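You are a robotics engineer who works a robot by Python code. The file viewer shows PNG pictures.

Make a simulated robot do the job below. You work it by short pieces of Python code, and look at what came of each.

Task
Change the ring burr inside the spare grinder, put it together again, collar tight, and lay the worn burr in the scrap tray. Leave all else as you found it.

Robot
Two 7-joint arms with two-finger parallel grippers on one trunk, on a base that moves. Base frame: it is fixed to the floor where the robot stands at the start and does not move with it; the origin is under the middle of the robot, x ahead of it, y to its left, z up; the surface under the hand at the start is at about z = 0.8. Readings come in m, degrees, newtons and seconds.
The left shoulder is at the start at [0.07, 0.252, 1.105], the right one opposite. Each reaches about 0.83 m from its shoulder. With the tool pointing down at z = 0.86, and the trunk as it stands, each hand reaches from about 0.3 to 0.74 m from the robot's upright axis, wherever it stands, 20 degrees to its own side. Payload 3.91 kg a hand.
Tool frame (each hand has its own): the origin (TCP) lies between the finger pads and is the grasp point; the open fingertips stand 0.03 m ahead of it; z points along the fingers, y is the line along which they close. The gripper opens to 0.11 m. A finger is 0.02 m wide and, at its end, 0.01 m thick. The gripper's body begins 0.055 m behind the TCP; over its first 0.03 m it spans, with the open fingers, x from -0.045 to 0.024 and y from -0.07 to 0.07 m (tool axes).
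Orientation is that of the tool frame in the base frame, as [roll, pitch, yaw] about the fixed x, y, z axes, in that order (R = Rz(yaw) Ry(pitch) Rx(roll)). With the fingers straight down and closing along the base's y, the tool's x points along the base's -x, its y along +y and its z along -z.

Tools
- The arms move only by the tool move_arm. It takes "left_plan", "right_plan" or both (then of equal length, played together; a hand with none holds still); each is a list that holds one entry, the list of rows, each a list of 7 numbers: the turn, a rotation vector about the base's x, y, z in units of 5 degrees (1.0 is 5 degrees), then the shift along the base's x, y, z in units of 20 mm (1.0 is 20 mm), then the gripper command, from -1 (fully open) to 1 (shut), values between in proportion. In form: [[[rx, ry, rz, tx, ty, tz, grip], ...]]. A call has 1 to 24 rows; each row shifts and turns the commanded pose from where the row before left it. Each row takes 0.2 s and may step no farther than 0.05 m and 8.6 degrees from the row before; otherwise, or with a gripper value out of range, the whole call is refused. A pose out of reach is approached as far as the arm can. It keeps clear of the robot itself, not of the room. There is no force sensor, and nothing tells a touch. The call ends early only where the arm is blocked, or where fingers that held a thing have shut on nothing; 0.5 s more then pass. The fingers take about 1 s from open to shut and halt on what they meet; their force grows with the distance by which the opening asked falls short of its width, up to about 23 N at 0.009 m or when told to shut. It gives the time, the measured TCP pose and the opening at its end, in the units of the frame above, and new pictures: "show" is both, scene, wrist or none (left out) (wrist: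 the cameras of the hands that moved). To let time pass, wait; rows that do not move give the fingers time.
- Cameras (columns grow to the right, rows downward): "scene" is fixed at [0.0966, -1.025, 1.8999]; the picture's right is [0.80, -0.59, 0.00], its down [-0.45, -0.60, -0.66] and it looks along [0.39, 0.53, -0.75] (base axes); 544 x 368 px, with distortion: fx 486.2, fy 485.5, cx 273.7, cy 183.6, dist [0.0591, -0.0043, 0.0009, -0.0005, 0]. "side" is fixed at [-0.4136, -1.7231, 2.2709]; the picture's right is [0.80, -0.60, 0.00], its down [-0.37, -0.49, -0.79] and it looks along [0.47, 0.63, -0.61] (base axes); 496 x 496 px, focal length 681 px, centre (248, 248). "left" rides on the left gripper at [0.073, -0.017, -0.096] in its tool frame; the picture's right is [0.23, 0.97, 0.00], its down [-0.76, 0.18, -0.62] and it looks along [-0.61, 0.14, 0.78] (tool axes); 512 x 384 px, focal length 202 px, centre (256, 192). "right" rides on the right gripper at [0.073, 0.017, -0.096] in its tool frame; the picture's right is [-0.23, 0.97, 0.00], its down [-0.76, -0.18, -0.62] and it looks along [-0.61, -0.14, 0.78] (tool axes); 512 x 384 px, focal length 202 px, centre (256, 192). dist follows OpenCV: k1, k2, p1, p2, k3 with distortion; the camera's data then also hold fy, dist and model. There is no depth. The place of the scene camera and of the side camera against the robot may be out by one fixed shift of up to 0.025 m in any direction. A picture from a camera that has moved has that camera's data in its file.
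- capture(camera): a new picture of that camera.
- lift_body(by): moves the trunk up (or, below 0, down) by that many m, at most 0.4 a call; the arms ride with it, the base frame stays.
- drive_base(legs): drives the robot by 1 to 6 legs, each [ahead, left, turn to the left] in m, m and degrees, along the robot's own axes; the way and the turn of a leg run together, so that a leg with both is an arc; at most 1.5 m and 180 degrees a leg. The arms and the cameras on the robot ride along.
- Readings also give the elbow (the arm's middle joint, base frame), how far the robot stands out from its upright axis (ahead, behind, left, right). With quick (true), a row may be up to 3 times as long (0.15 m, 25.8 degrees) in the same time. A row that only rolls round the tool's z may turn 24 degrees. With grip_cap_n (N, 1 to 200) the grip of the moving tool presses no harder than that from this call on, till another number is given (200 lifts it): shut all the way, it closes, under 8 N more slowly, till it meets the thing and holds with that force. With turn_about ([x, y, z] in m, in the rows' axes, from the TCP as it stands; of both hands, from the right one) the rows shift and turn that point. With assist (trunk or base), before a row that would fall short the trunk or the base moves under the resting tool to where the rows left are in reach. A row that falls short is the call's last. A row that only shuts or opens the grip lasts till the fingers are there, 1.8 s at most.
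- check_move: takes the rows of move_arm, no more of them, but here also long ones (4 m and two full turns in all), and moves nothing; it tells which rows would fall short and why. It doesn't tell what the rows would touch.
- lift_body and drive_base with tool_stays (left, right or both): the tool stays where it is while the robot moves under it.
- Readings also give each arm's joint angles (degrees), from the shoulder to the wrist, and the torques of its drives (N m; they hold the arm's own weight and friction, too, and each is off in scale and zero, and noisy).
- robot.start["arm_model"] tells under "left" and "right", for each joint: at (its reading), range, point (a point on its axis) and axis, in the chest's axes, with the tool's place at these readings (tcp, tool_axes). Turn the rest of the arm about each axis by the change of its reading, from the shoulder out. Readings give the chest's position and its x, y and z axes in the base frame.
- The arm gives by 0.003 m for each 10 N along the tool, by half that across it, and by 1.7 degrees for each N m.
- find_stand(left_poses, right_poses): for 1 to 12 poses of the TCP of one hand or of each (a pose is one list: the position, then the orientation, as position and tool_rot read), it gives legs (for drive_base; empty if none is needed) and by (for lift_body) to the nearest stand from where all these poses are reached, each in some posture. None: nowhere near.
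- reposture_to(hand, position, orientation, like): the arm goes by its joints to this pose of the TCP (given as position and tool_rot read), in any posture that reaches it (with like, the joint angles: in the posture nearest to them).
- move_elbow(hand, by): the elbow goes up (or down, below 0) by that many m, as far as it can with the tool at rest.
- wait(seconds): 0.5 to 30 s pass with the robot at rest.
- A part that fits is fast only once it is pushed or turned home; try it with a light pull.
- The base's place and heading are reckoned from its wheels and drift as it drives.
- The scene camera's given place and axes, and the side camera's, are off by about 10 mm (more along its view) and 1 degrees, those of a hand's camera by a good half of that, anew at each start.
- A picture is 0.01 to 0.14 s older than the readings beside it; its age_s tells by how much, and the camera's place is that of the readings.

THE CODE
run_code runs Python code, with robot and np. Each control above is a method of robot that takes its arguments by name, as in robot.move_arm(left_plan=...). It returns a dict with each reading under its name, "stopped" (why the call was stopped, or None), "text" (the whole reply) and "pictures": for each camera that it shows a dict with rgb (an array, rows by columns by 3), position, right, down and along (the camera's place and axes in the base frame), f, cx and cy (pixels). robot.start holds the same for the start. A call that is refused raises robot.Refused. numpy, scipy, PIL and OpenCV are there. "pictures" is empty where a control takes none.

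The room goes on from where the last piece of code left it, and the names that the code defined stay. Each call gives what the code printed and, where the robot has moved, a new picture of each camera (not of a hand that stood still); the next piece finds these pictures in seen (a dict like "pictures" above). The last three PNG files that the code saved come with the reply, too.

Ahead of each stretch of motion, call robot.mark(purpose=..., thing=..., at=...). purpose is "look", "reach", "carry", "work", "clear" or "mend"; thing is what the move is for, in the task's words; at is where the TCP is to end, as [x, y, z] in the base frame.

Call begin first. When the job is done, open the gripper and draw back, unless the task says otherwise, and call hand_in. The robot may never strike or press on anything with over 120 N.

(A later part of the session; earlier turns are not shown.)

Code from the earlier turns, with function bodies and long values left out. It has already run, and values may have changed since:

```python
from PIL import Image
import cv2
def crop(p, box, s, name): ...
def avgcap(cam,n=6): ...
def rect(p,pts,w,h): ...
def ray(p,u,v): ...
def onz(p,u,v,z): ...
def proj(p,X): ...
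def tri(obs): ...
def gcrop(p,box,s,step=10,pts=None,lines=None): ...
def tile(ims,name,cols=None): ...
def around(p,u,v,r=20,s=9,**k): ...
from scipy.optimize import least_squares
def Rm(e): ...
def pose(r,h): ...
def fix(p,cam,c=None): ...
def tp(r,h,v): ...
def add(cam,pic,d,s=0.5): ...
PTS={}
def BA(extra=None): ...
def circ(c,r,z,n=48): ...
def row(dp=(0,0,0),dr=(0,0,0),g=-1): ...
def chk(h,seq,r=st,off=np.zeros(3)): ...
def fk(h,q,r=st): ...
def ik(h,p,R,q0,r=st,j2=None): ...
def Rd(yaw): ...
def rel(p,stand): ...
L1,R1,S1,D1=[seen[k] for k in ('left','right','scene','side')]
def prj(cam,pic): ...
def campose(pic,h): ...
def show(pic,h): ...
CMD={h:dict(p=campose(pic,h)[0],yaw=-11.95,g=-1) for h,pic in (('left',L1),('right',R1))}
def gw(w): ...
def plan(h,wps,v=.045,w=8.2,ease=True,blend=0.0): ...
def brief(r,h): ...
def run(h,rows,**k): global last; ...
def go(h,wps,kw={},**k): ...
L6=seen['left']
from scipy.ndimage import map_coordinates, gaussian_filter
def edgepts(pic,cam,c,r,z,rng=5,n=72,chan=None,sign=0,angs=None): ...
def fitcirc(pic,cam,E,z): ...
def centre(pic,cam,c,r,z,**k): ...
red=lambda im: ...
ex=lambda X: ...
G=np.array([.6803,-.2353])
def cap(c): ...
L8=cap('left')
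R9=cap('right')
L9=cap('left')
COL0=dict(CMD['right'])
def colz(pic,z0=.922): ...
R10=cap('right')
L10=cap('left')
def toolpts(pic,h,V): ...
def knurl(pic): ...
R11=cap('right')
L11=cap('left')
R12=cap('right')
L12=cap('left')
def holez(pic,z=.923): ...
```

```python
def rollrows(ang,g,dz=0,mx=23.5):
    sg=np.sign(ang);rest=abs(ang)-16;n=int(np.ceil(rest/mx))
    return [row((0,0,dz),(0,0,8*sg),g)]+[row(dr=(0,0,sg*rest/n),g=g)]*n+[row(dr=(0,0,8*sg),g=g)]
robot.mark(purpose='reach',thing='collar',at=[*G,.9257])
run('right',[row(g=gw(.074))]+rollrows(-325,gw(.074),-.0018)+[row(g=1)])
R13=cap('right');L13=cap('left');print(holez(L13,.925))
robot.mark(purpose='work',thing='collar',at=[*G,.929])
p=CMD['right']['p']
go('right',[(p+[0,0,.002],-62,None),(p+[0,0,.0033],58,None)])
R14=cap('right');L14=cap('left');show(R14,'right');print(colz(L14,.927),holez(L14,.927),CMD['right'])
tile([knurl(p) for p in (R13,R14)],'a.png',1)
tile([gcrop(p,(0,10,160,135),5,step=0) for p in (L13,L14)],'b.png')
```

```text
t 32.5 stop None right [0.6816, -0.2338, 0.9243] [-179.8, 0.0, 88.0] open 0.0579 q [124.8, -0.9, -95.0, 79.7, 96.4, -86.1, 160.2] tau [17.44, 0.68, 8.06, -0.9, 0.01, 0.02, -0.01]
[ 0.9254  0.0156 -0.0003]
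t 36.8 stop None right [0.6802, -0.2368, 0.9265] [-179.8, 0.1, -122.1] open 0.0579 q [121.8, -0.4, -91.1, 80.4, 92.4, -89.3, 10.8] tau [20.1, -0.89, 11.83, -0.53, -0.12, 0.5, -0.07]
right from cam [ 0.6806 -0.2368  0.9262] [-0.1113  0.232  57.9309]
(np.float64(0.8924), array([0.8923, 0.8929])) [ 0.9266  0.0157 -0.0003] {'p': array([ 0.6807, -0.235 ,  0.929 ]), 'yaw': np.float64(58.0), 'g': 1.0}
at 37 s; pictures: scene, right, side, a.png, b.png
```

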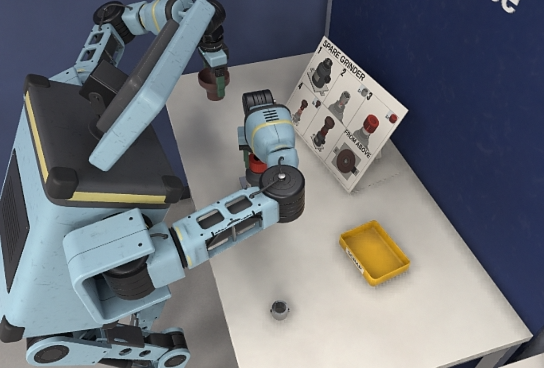

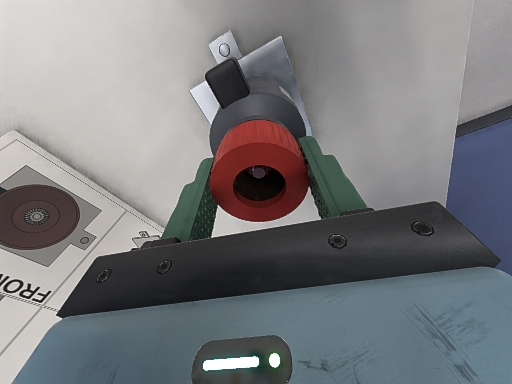

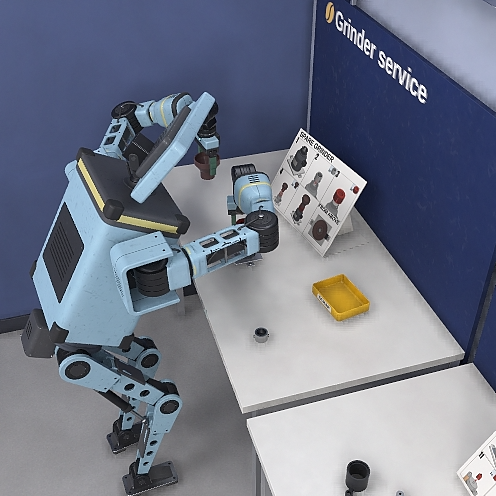

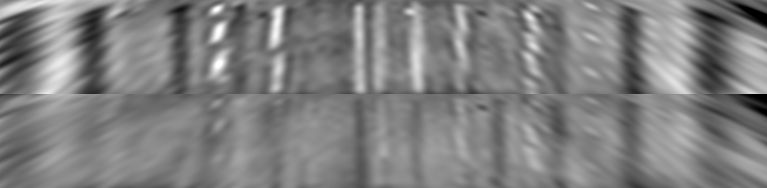

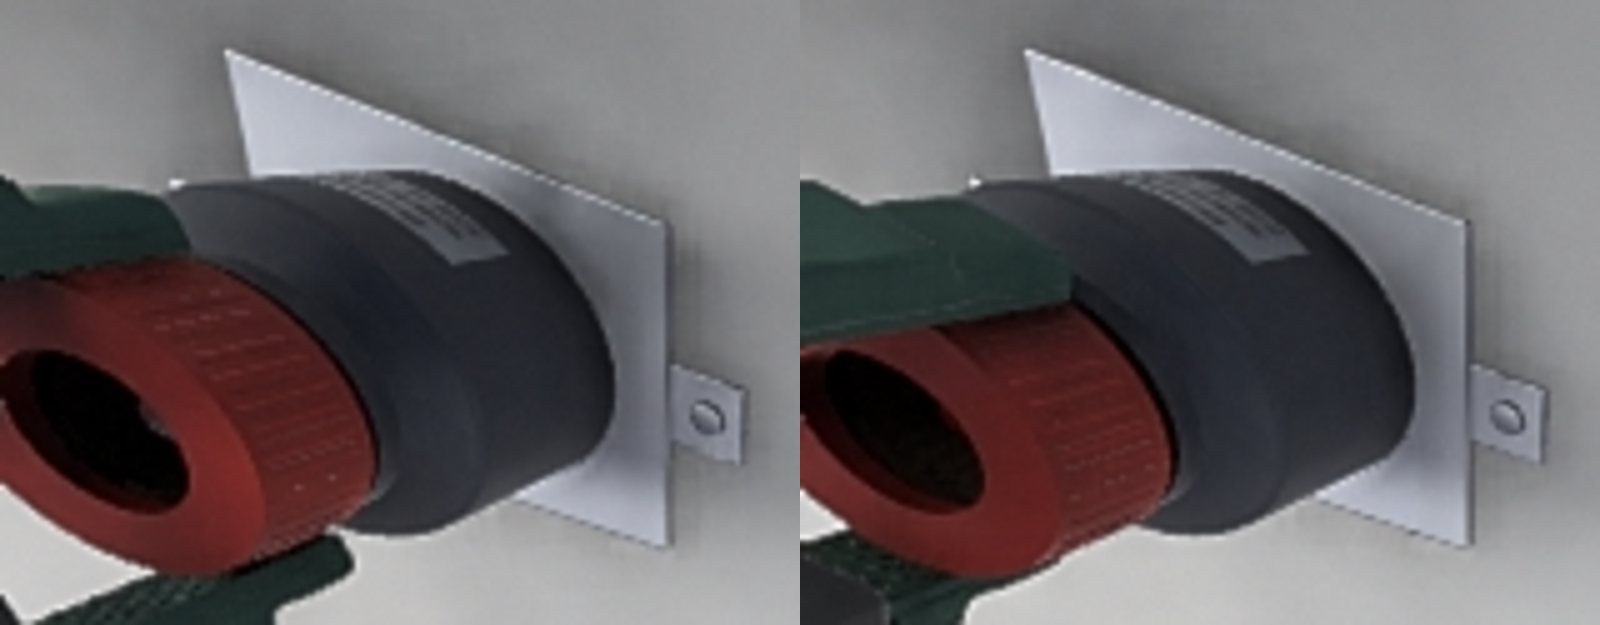

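```python
robot.mark(purpose='work',thing='collar',at=[*G,.9304])
for yaw,dz in ((145,.0007),(233,.0007)):
    go('right',[(CMD['right']['p']+[0,0,dz],yaw,None)])
    R15=cap('right');L15=cap('left');show(R15,'right')
    tot=325+yaw+92;pred=.9226+tot/360*.003
    hz=holez(L15,pred+.001);cz=colz(L15,pred+.002);print(tot,pred,hz,cz)
    if hz[0]-pred>.001 or cz[0]+.0342-pred>.001: break
tile([gcrop(p,(0,10,160,135),5,step=0) for p in (L14,L15)],'b.png')
```

```text
t 39.6 stop None right [0.6825, -0.2366, 0.9261] [-179.9, 0.0, -35.0] open 0.0579 q [121.1, -0.4, -90.1, 80.2, 91.5, -90.1, -76.5] tau [20.06, -1.61, 11.57, 0.21, 0.42, -0.02, -0.05]
right from cam [ 0.6808 -0.236   0.927 ] [ -0.1527   0.0717 145.1561]
562 0.9272833333333333 [ 0.929   0.0155 -0.0005] (np.float64(0.8951), array([0.8946, 0.8954]))
at 40 s; pictures: scene, right, side, b.png
```

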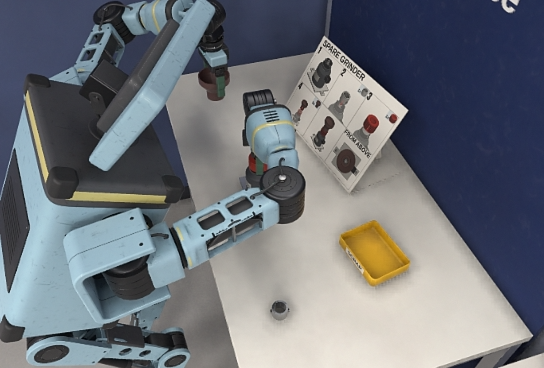

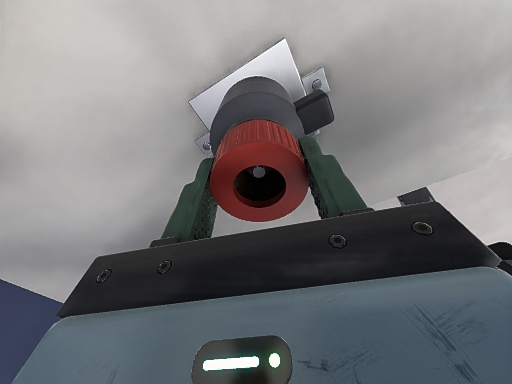

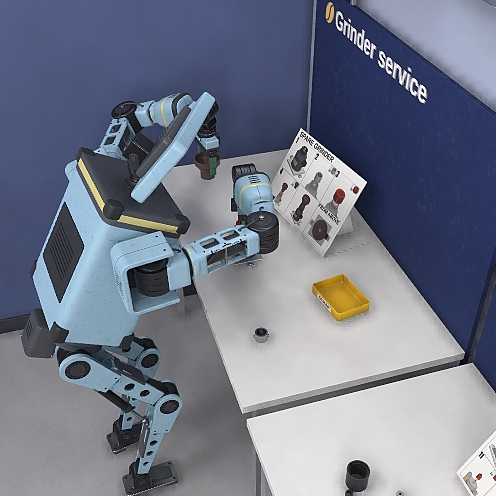

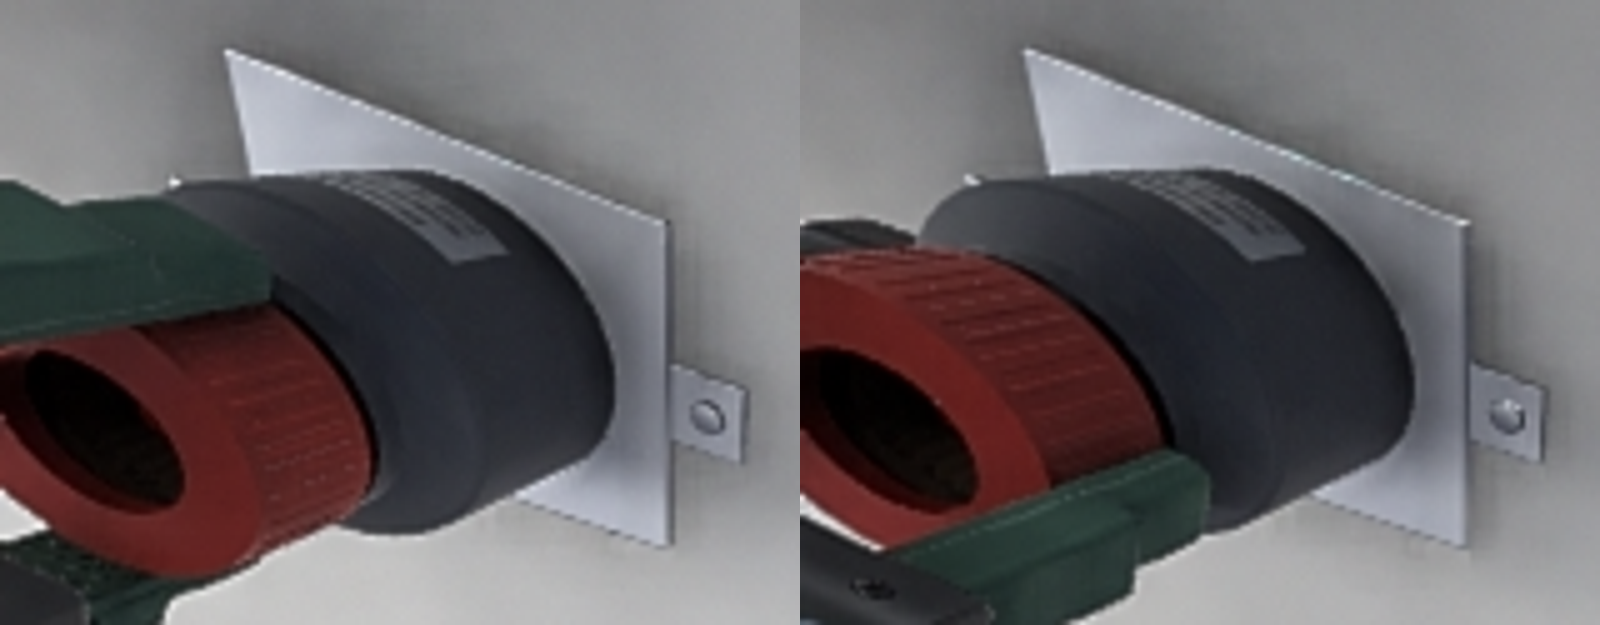

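```python
print(L9['position'],L14['position'],L15['position'])
def reg(pic,ref=None):
    ref=ref or L9
    def g(p):
        a=cv2.GaussianBlur(p['rgb'].astype(np.float32).mean(2),(0,0),1.0)
        return np.sqrt(np.hypot(cv2.Sobel(a,cv2.CV_32F,1,0),cv2.Sobel(a,cv2.CV_32F,0,1)))[25:130,85:160].copy()
    W=np.eye(2,3,dtype=np.float32);cc,W=cv2.findTransformECC(g(ref),g(pic),W,cv2.MOTION_TRANSLATION)
    q=dict(ref);q['rgb']=pic['rgb'];q['cx']=ref['cx']+W[0,2];q['cy']=ref['cy']+W[1,2];print('shift',W[:,2],round(cc,3));return q
for p,z in ((L9,.9226),(L11,.924),(L12,.9254),(L14,.9266),(L15,.928)): 
    q=reg(p);print(holez(q,z),colz(q,z+.001))
```

```text
[0.6263 0.0074 1.144 ] [0.6266 0.0071 1.144 ] [0.6279 0.0056 1.1438]
shift [-0. -0.] 1.0
[ 0.9226  0.0157 -0.0003] (np.float64(0.8892), array([0.8888, 0.8894]))
shift [-0.0892 -0.198 ] 0.982
[ 0.9241  0.0157 -0.0005] (np.float64(0.8902), array([0.8898, 0.8907]))
shift [-0.1638 -0.0716] 0.979
[ 0.9254  0.0157 -0.0004] (np.float64(0.8915), array([0.8912, 0.8922]))
shift [-0.0212 -0.2027] 0.98
[ 0.9265  0.0157 -0.0003] (np.float64(0.8923), array([0.8921, 0.8928]))
shift [-0.2897 -0.4973] 0.96
[ 0.9276  0.0157 -0.0005] (np.float64(0.8931), array([0.8925, 0.8932]))
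at 40 s; pictures: none, as the robot has not moved
```

```python
robot.mark(purpose='work',thing='collar',at=[*G,.9304])
go('right',[(CMD['right']['p']+[0,0,.0007],233,None)])
R16=cap('right');L16=cap('left');show(R16,'right')
tot=650;pred=.9226+tot/360*.003
q=reg(L16);print(pred,holez(q,pred+.001),colz(q,pred+.002))
tile([gcrop(p,(0,10,160,135),5,step=0) for p in (L15,L16)],'b.png')
```

```text
t 42.5 stop None right [0.6816, -0.2352, 0.9262] [-179.9, 0.0, 53.1] open 0.0579 q [120.3, -0.5, -88.9, 80.0, 90.8, -91.1, -164.4] tau [19.97, -0.9, 11.05, 0.45, 0.51, -0.33, -0.06]
right from cam [ 0.6805 -0.2369  0.9268] [  -0.1169    0.1729 -126.9367]
shift [-0.4096 -0.4427] 0.973
0.9280166666666666 [ 0.9283  0.0157 -0.0006] (np.float64(0.8938), array([0.8935, 0.8943]))
at 42 s; pictures: scene, right, side, b.png
```

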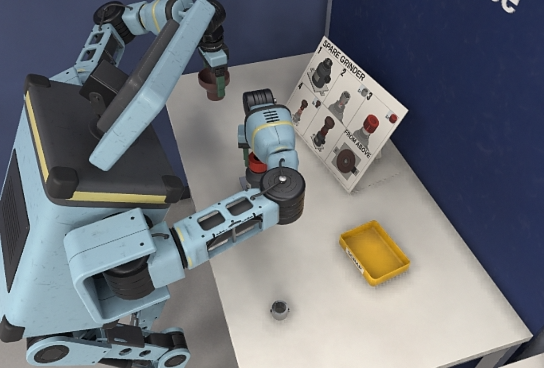

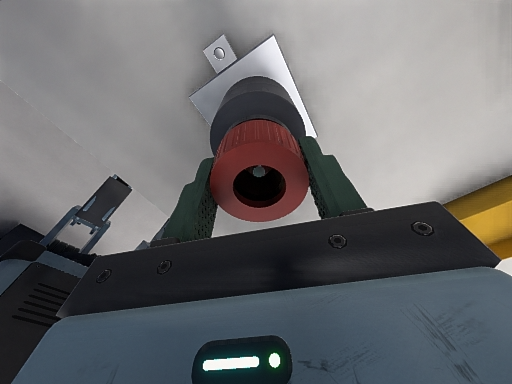

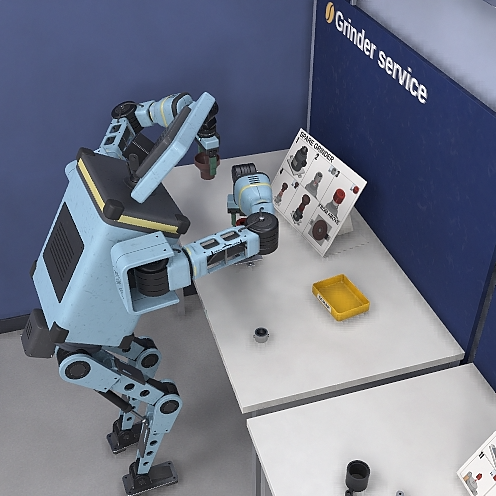

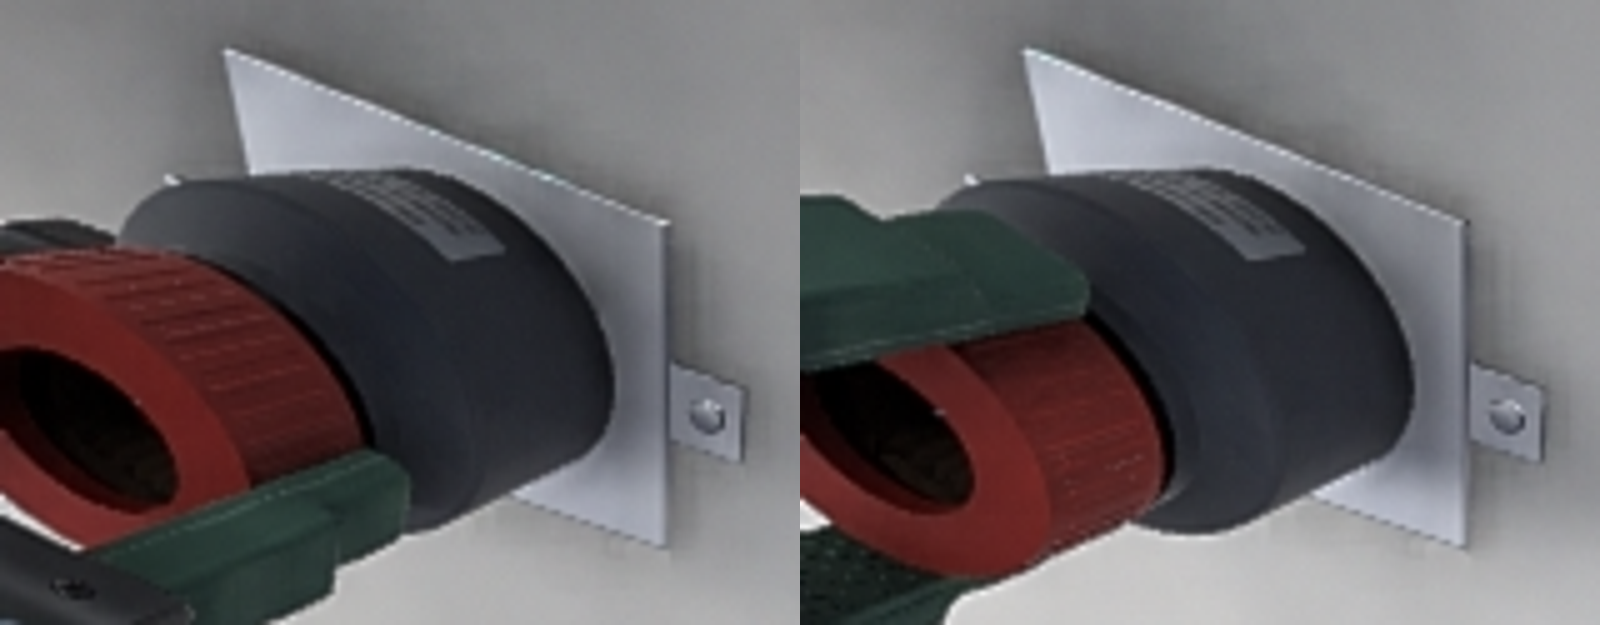

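```python
robot.mark(purpose='reach',thing='collar',at=[*G,.929])
run('right',[row(g=gw(.074))]+rollrows(-325,gw(.074),-.0004)+[row(g=1)])
R17=cap('right');L17=cap('left');print(holez(reg(L17),.928));show(R17,'right')
robot.mark(purpose='work',thing='collar',at=[*G,.932])
p=CMD['right']['p']
go('right',[(p+[0,0,.0023],-62,None),(p+[0,0,.003],13,None)])
R18=cap('right');L18=cap('left');show(R18,'right')
tot=755;pred=.9226+tot/360*.003
q=reg(L18);print(pred,holez(q,pred+.001),colz(q,pred+.002),CMD['right'])
tile([gcrop(p,(190,90,330,230),4,step=0) for p in (R9,R17,R18)],'a.png')
tile([gcrop(p,(0,10,160,135),5,step=0) for p in (L17,L18)],'b.png')
```

```text
t 47.8 stop None right [0.6814, -0.2347, 0.9299] [-179.9, 0.1, 88.1] open 0.0571 q [125.1, -0.9, -94.7, 79.7, 96.5, -86.5, 160.0] tau [17.26, 0.71, 7.99, -1.13, 0.03, -0.04, -0.03]
shift [-0.0305 -0.0538] 0.996
[ 0.9281  0.0157 -0.0004]
right from cam [ 0.681  -0.2356  0.9291] [ -0.0333  -0.0972 -91.8395]
t 51.1 stop None right [0.6813, -0.2353, 0.9326] [180.0, 0.2, -166.8] open 0.0571 q [123.3, -0.5, -91.6, 80.3, 93.9, -89.0, 55.4] tau [17.12, 0.54, 8.68, -0.43, -0.1, 0.0, -0.03]
right from cam [ 0.6811 -0.2368  0.9329] [-0.115  -0.0936 13.3731]
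shift [-0.0664 -0.073 ] 0.98
0.9288916666666667 [ 0.9299  0.0157 -0.0003] (np.float64(0.8956), array([0.8953, 0.8962])) {'p': array([ 0.6807, -0.235 ,  0.933 ]), 'yaw': np.float64(12.999999999999986), 'g': 1.0}
at 51 s; pictures: scene, right, side, a.png, b.png
```

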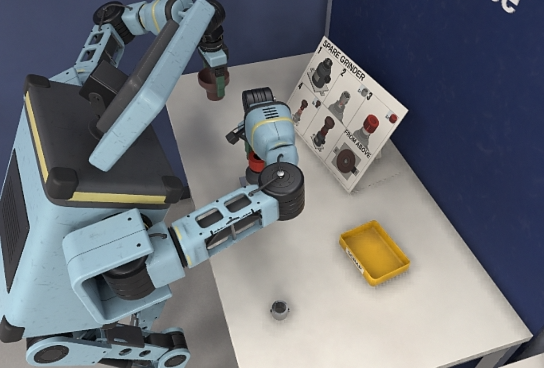

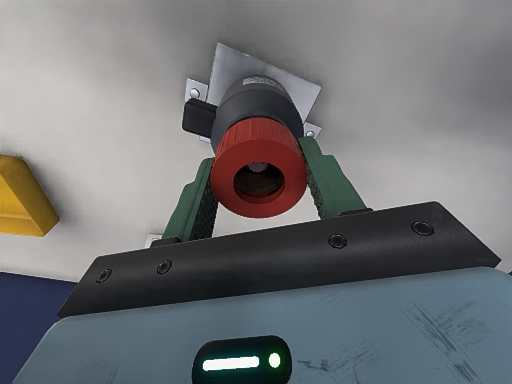

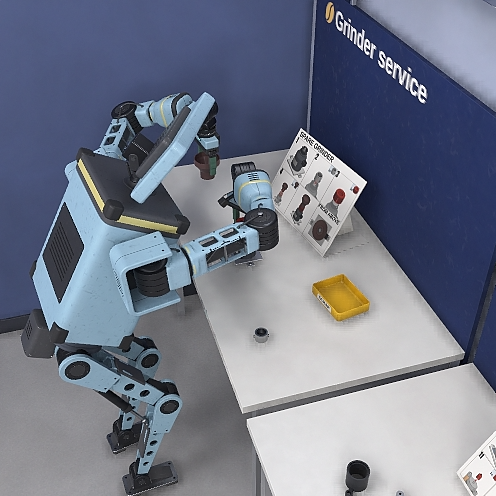

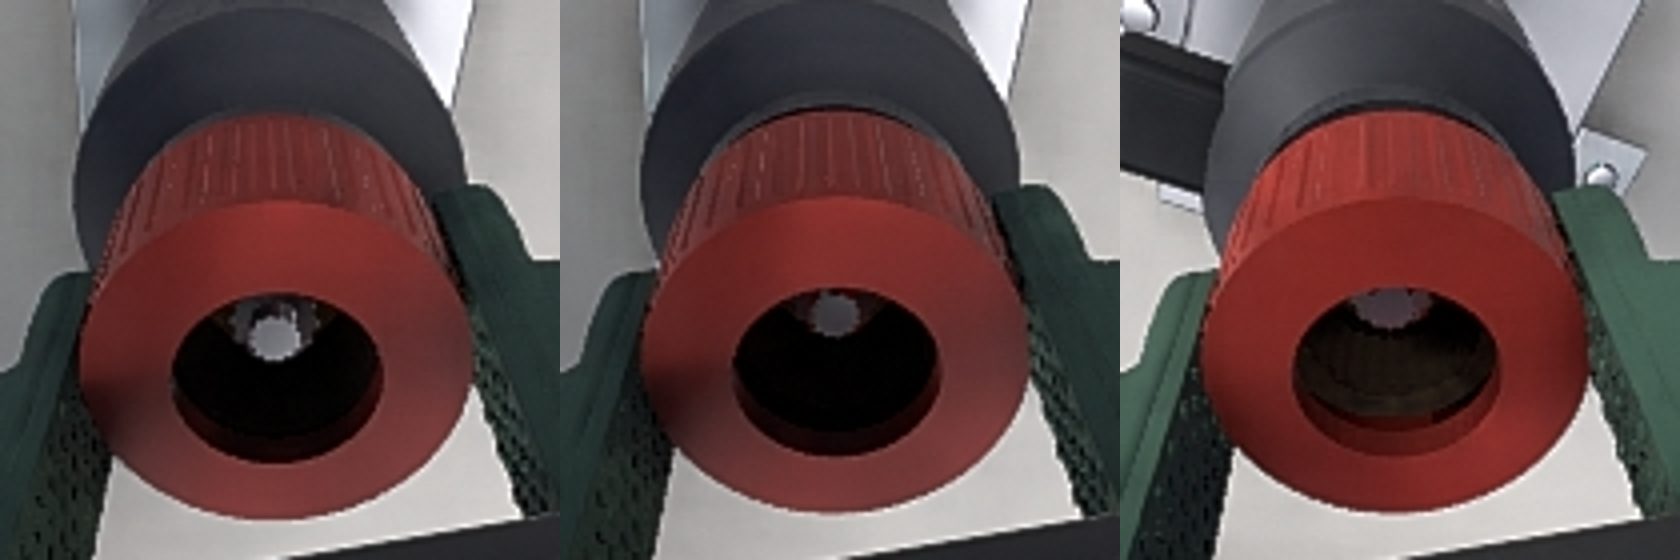

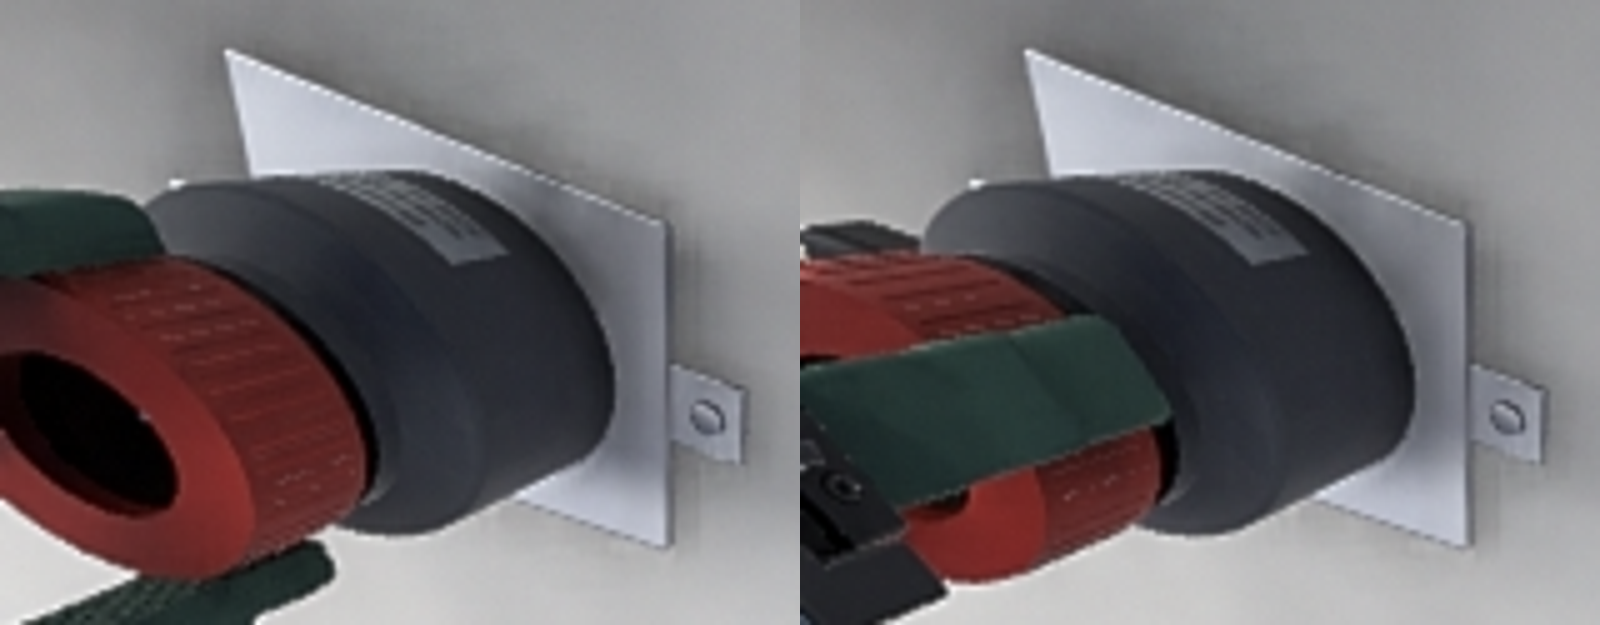

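```python
COL_FREE=dict(CMD['right'])
PARK=np.array([.635,-.395])
robot.mark(purpose='carry',thing='collar',at=[*PARK,.834])
p=CMD['right']['p'].copy()
r=run('right',[row((0,0,.003),g=1)]*2)
L19=cap('left');q=reg(L19);cz=colz(q,.936);print(cz)
assert cz[0]>.899 and r['right_position'][2]>.936
go('right',[((*p[:2],.985),None,None),((*PARK,.975),0,None),((*PARK,.845),None,None)],v=.03,blend=.025)
```

```text
t 51.8 stop None right [0.682, -0.2365, 0.9392] [-179.9, 0.1, -166.7] open 0.0571 q [123.8, -0.5, -91.1, 80.2, 94.3, -89.5, 55.4] tau [17.79, 0.36, 8.37, -0.72, 0.03, -0.12, 0.02]
shift [-0.0883 -0.0697] 0.979
(np.float64(0.9026), array([0.9024, 0.9032]))
t 54.6 stop None right [0.636, -0.3958, 0.845] [-179.9, 0.1, -180.0] open 0.0571 q [116.4, 27.3, -98.0, 105.0, 84.7, -81.6, 66.3] tau [16.31, -0.01, 8.45, 0.0, -0.08, 0.02, -0.08]
at 55 s; pictures: scene, right, side
```

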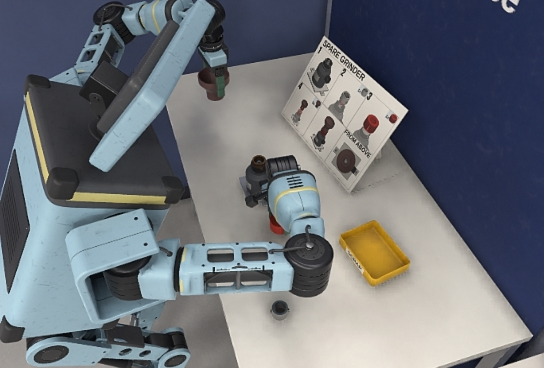

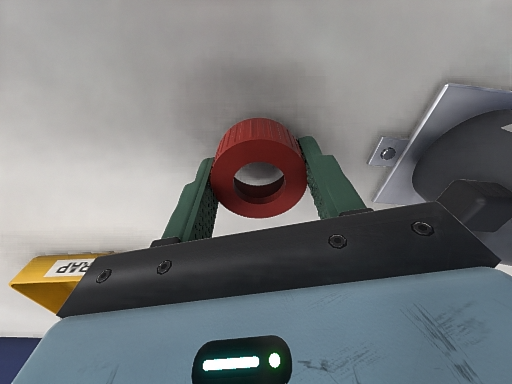

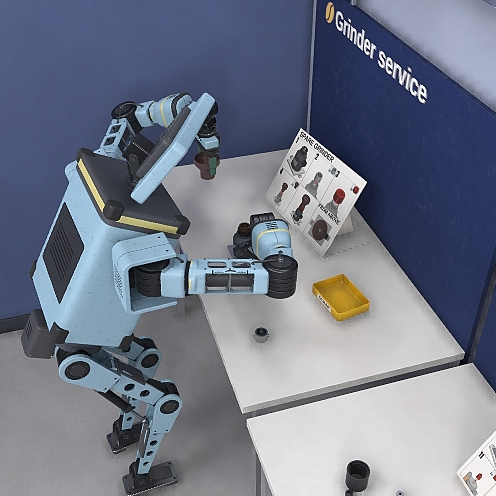

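```python
R20=seen['right'];L20=avgcap('left',5);S20=seen['scene']
def gam(p,g=.55):
    q=dict(p);q['rgb']=(255*(p['rgb']/255.)**g).astype(np.uint8);return q
tile([gcrop(gam(L20),(0,30,110,130),10)],'a.png')
low=np.array([PTS[k]-[0,0,d] for k in 'BC' for d in (0,.005)]+[PTS['bolt']])
tile([gcrop(R20,(355,70,475,215),8,pts=proj(fix(R20,'right'),low))],'b.png')
tile([gcrop(gam(S20),(240,145,280,185),14),gcrop(gam(seen['side']),(225,212,265,252),14)],'c.png')
```

```text
at 55 s; pictures: a.png, b.png, c.png
```

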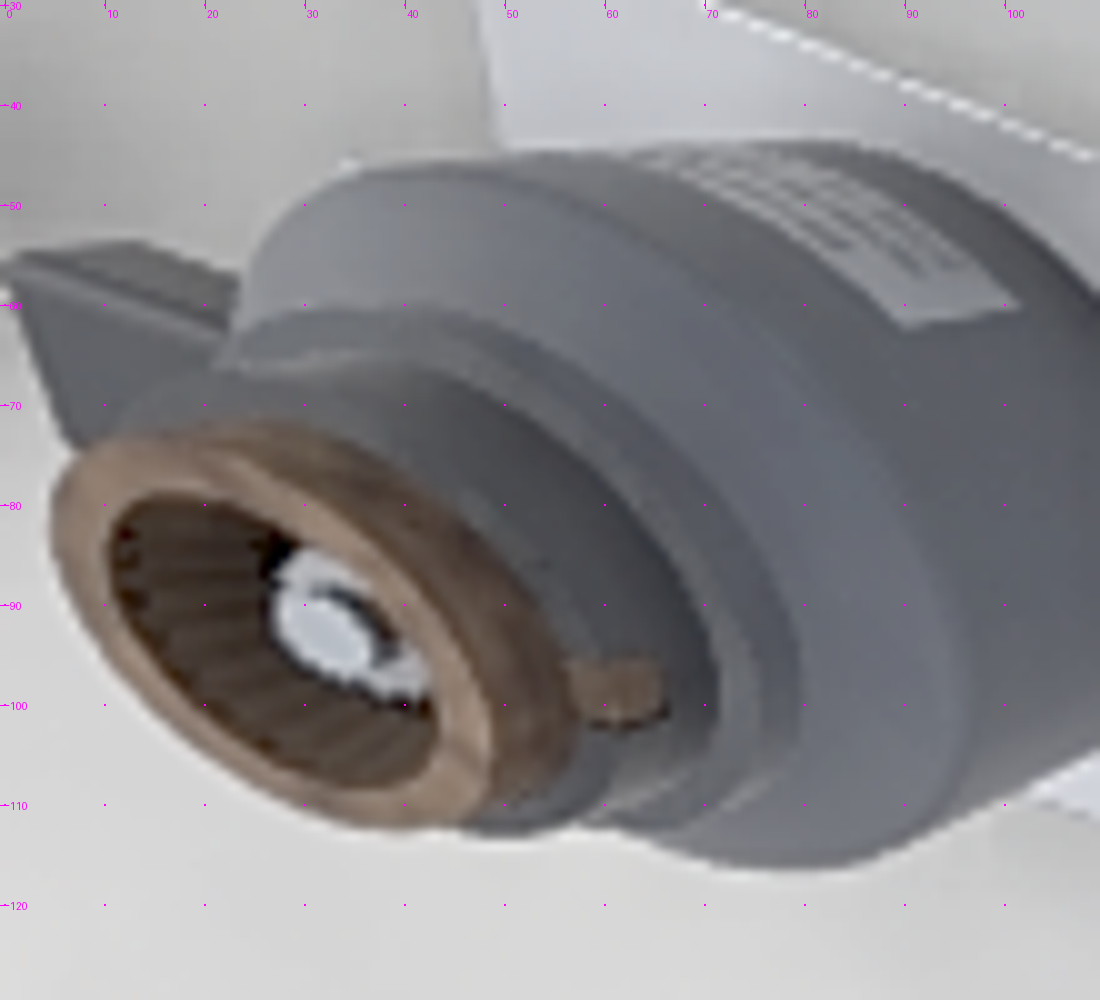

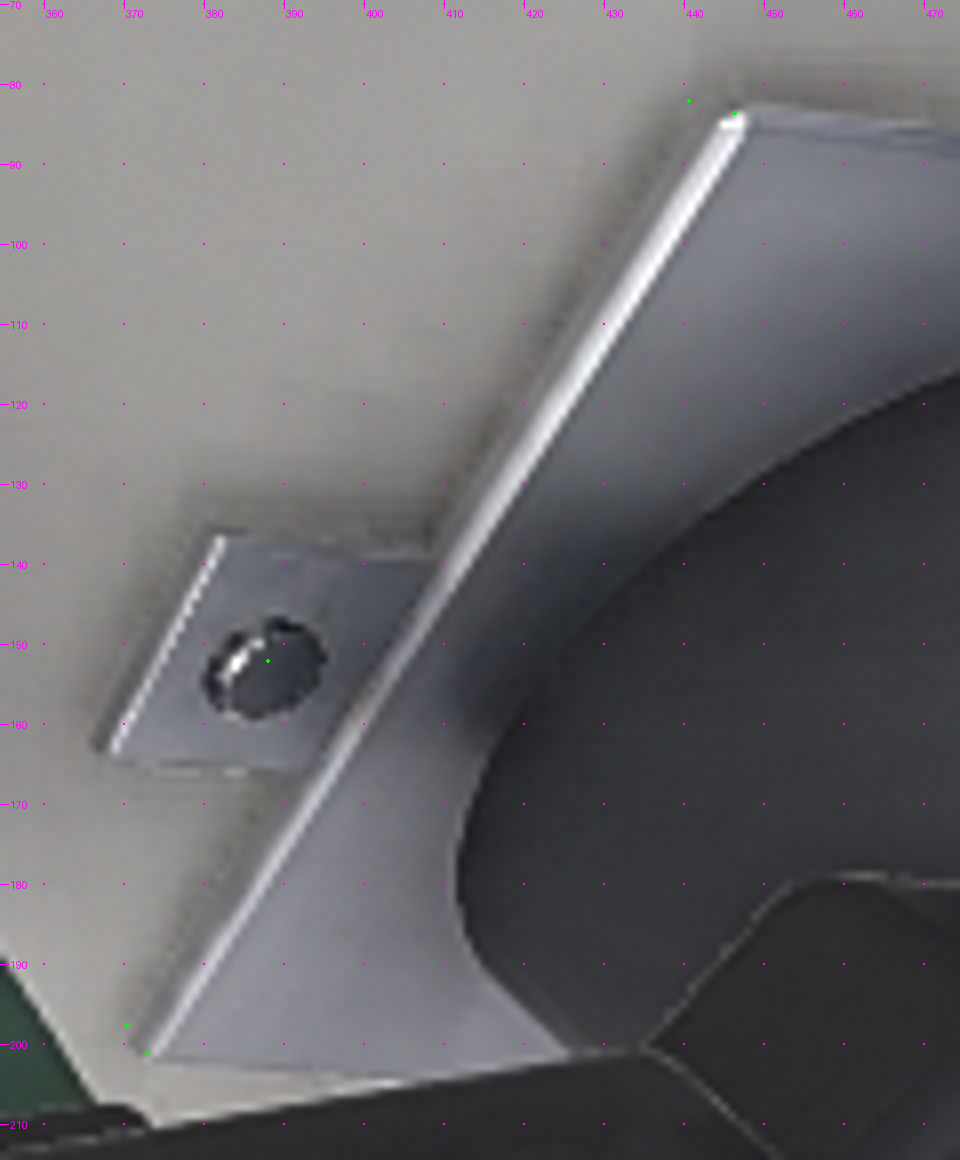

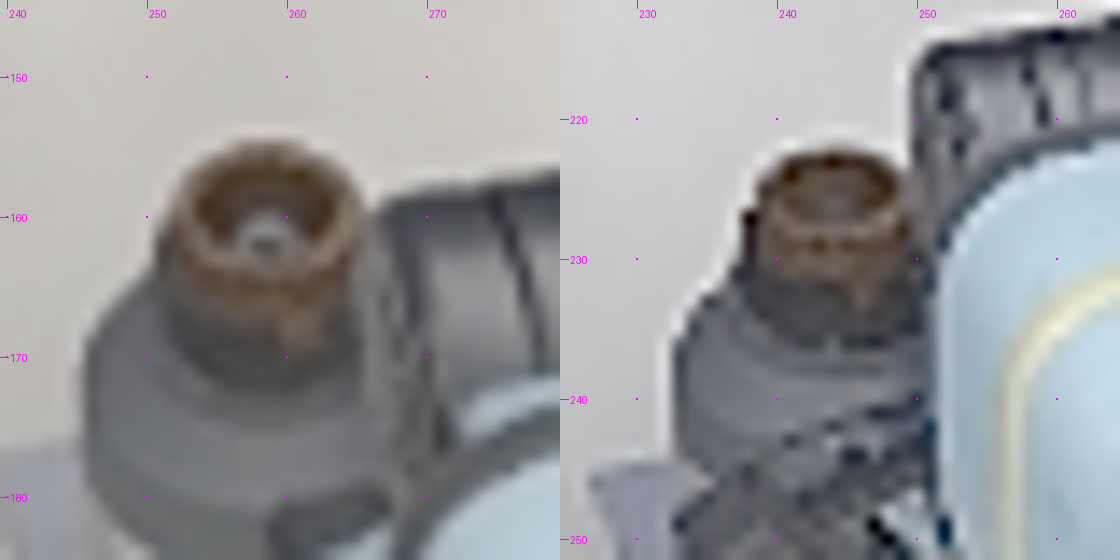

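```python
robot.mark(purpose='carry',thing='collar',at=[*PARK,.833])
r=run('right',[row((0,0,-.007),g=1),row((0,0,-.005),g=1)])
R21=cap('right');show(R21,'right')
Lq=reg(L20);q=fix(Lq,'left')
def axfit(q,E,c=G,z0=.91):
    f=lambda v:[np.linalg.norm(onz(q,*e,v[0])[:2]-c-[-.0003,0])-v[1] for e in E]
    s=least_squares(f,[z0,.02]);return s.x,abs(s.fun).max()
print('burr inner',axfit(q,edgepts(Lq,'left',G,.0148,.9165,rng=3,chan=red,sign=1)))
print('burr top',axfit(q,[(4.6,82),(15,72.8),(48.8,105),(39,112.3),(20,106),(30,80.7),(40,89.5),(10,97)]))
def oncyl(q,e,r,c=G):
    o,d=ray(q,*e);a=d[:2]@d[:2];b=2*d[:2]@(o[:2]-c);cc=(o[:2]-c)@(o[:2]-c)-r*r
    X=o+d*(-b-np.sqrt(b*b-4*a*cc))/2/a;return round(X[2],4),round(np.degrees(np.arctan2(X[1]-c[1],X[0]-c[0])),1)
print('neck top at burr',[oncyl(q,e,.0197) for e in [(57,102),(52,89),(45,82)]])
print('lug',[oncyl(q,e,.024) for e in [(60,95.3),(61,102),(65,95.5),(65.5,100.5)]],'neck foot',oncyl(q,(71.5,99),.024))
q1=fix(R1,'right');a,b=onz(q1,313.7,49,.812),onz(q1,307,78,.812);print(a,b,np.degrees(np.arctan2(*(b-a)[1::-1])))
d=PTS['A']-PTS['B'];print(np.degrees(np.arctan2(d[1],d[0])))
tile([gcrop(gam(L20),(0,50,90,130),12,pts=np.vstack([proj(q,circ(G-[.0003,0],r,z,36)) for r,z in ((.0195,.9165),(.0195,.902),(.024,.902),(.024,.887))]))],'a.png')
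```

```text
t 55.3 stop None right [0.6359, -0.3963, 0.8329] [-179.9, 0.1, -180.0] open 0.0571 q [115.3, 27.2, -98.5, 104.5, 83.5, -80.8, 66.1] tau [16.85, -0.77, 8.14, 0.51, -0.1, -0.08, 0.01]
right from cam [ 0.6357 -0.3972  0.8333] [-0.099   0.0172  0.0478]
shift [-0.0745 -0.1357] 0.93
burr inner (array([0.9175, 0.0154]), np.float64(0.0032464561819111042))
burr top (array([0.9168, 0.0191]), np.float64(0.0011478013550202879))
neck top at burr [(np.float64(0.9047), np.float64(59.2)), (np.float64(0.9045), np.float64(100.1)), (np.float64(0.9053), np.float64(122.0))]
lug [(np.float64(0.9038), np.float64(82.6)), (np.float64(0.905), np.float64(65.6)), (np.float64(0.8972), np.float64(78.5)), (np.float64(0.8981), np.float64(65.3))] neck foot (np.float64(0.8885), np.float64(63.4))
[ 0.4544 -0.5874  0.812 ] [ 0.4928 -0.6108  0.812 ] -31.305971870858386
70.65454130020399
at 55 s; pictures: scene, right, side, a.png
```

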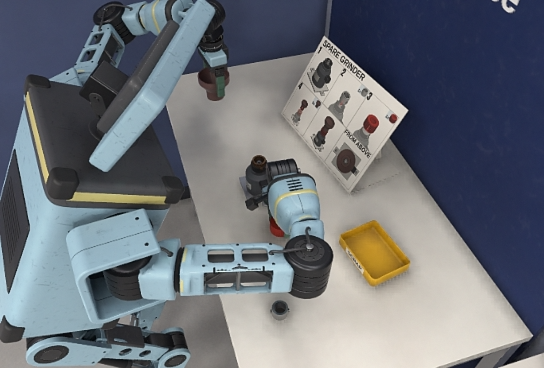

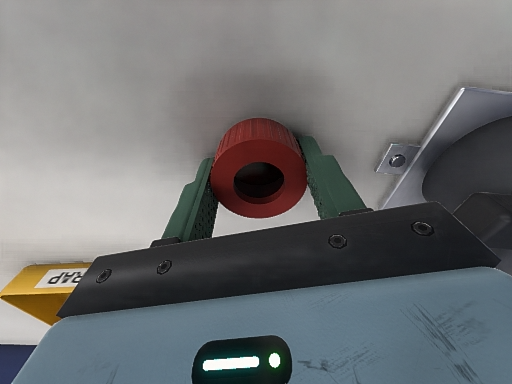

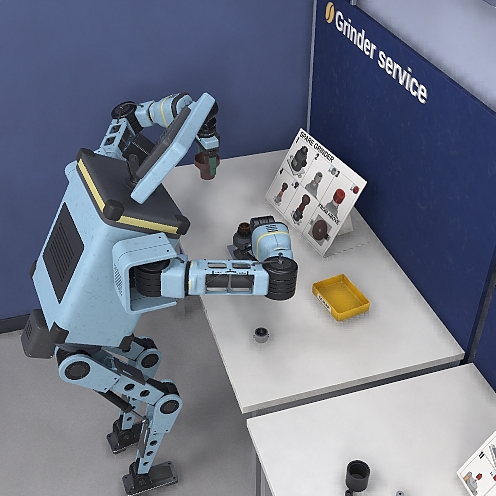

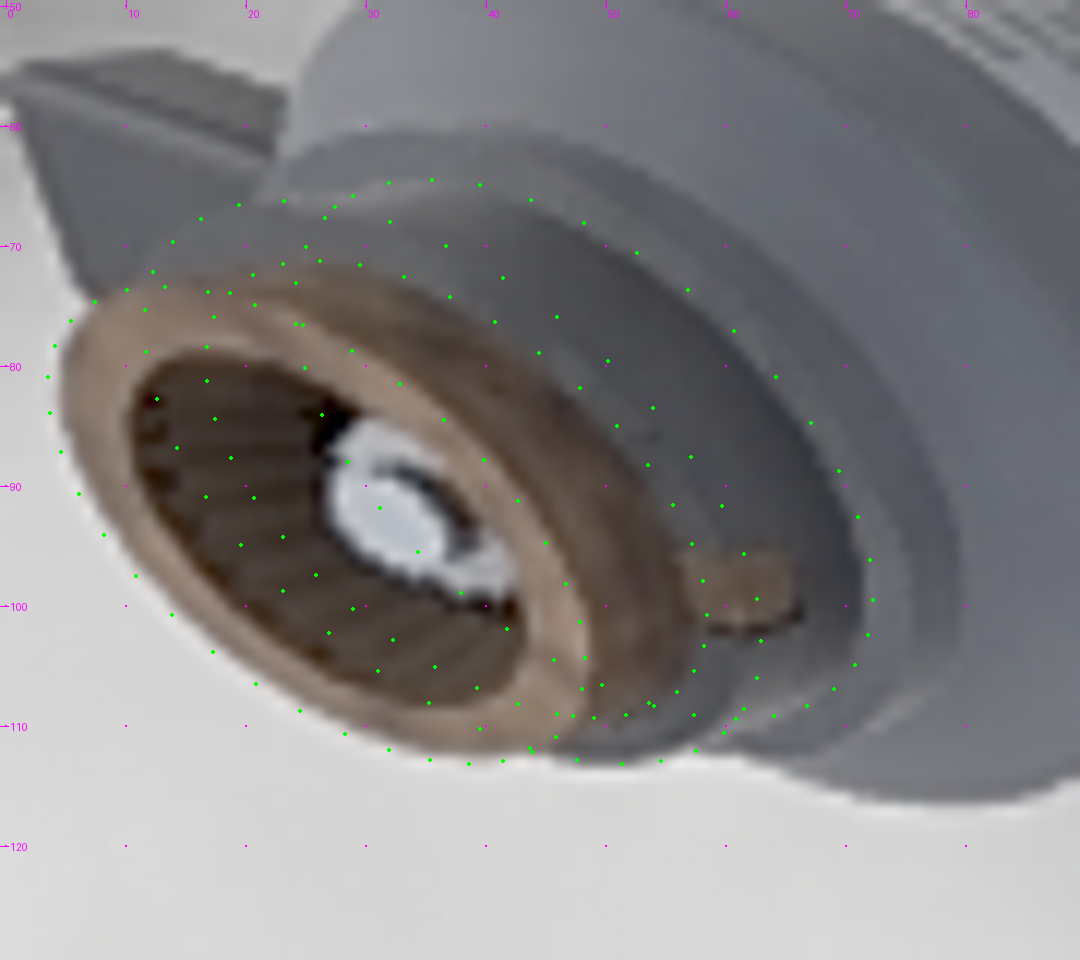

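```python
r=run('right',[row((0,0,-.002),g=1)])
R21=cap('right');show(R21,'right');COL_PARK=dict(CMD['right'])
robot.mark(purpose='clear',thing='collar',at=[*PARK,.831])
run('right',[row(g=gw(.078))])
R22=cap('right');show(R22,'right')
robot.mark(purpose='reach',thing='worn burr',at=[*G,.965])
GC=np.array([.6807,-.235])
go('right',[((*PARK,.89),8,None),((.645,-.36,.985),35,gw(.07)),((*GC,.985),70.6,gw(.06)),((*GC,.962),None,None)],v=.035,blend=.03)
R23=cap('right');show(R23,'right')
tile([gcrop(p,(190,90,330,230),4,step=0) for p in (R21,R22)],'b.png')
tile([gcrop(gam(R23),(200,70,320,200),8,pts=np.vstack([proj(fix(R23,'right'),circ(G,r,z,36)) for r,z in ((.019,.9165),(.0235,.904))]))],'a.png')
```

```text
t 55.7 stop None right [0.6359, -0.3961, 0.8328] [-179.8, 0.2, -179.9] open 0.0571 q [115.2, 27.1, -98.6, 104.4, 83.4, -80.8, 66.1] tau [14.51, -0.72, 7.0, -0.28, -0.16, 0.04, 0.0]
right from cam [ 0.6357 -0.397   0.8331] [-0.1861 -0.0329  0.0837]
t 56.3 stop None right [0.6351, -0.396, 0.8307] [-179.8, 0.1, -179.9] open 0.0785 q [115.1, 27.0, -98.7, 104.3, 83.2, -80.7, 66.1] tau [16.27, 0.36, 8.32, 0.28, -0.02, 0.03, 0.03]
right from cam [ 0.6348 -0.397   0.8315] [-0.1237 -0.1149  0.1253]
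t 59.0 stop None right [0.6796, -0.2344, 0.9619] [-179.9, -0.3, -109.2] open 0.0604 q [124.7, -0.8, -88.3, 79.6, 94.7, -92.7, -2.3] tau [17.42, 1.14, 8.28, -0.6, -0.08, 0.02, 0.05]
right from cam [ 0.6798 -0.2353  0.9625] [-0.0684  0.2853 70.9756]
at 59 s; pictures: scene, right, side, b.png, a.png
```

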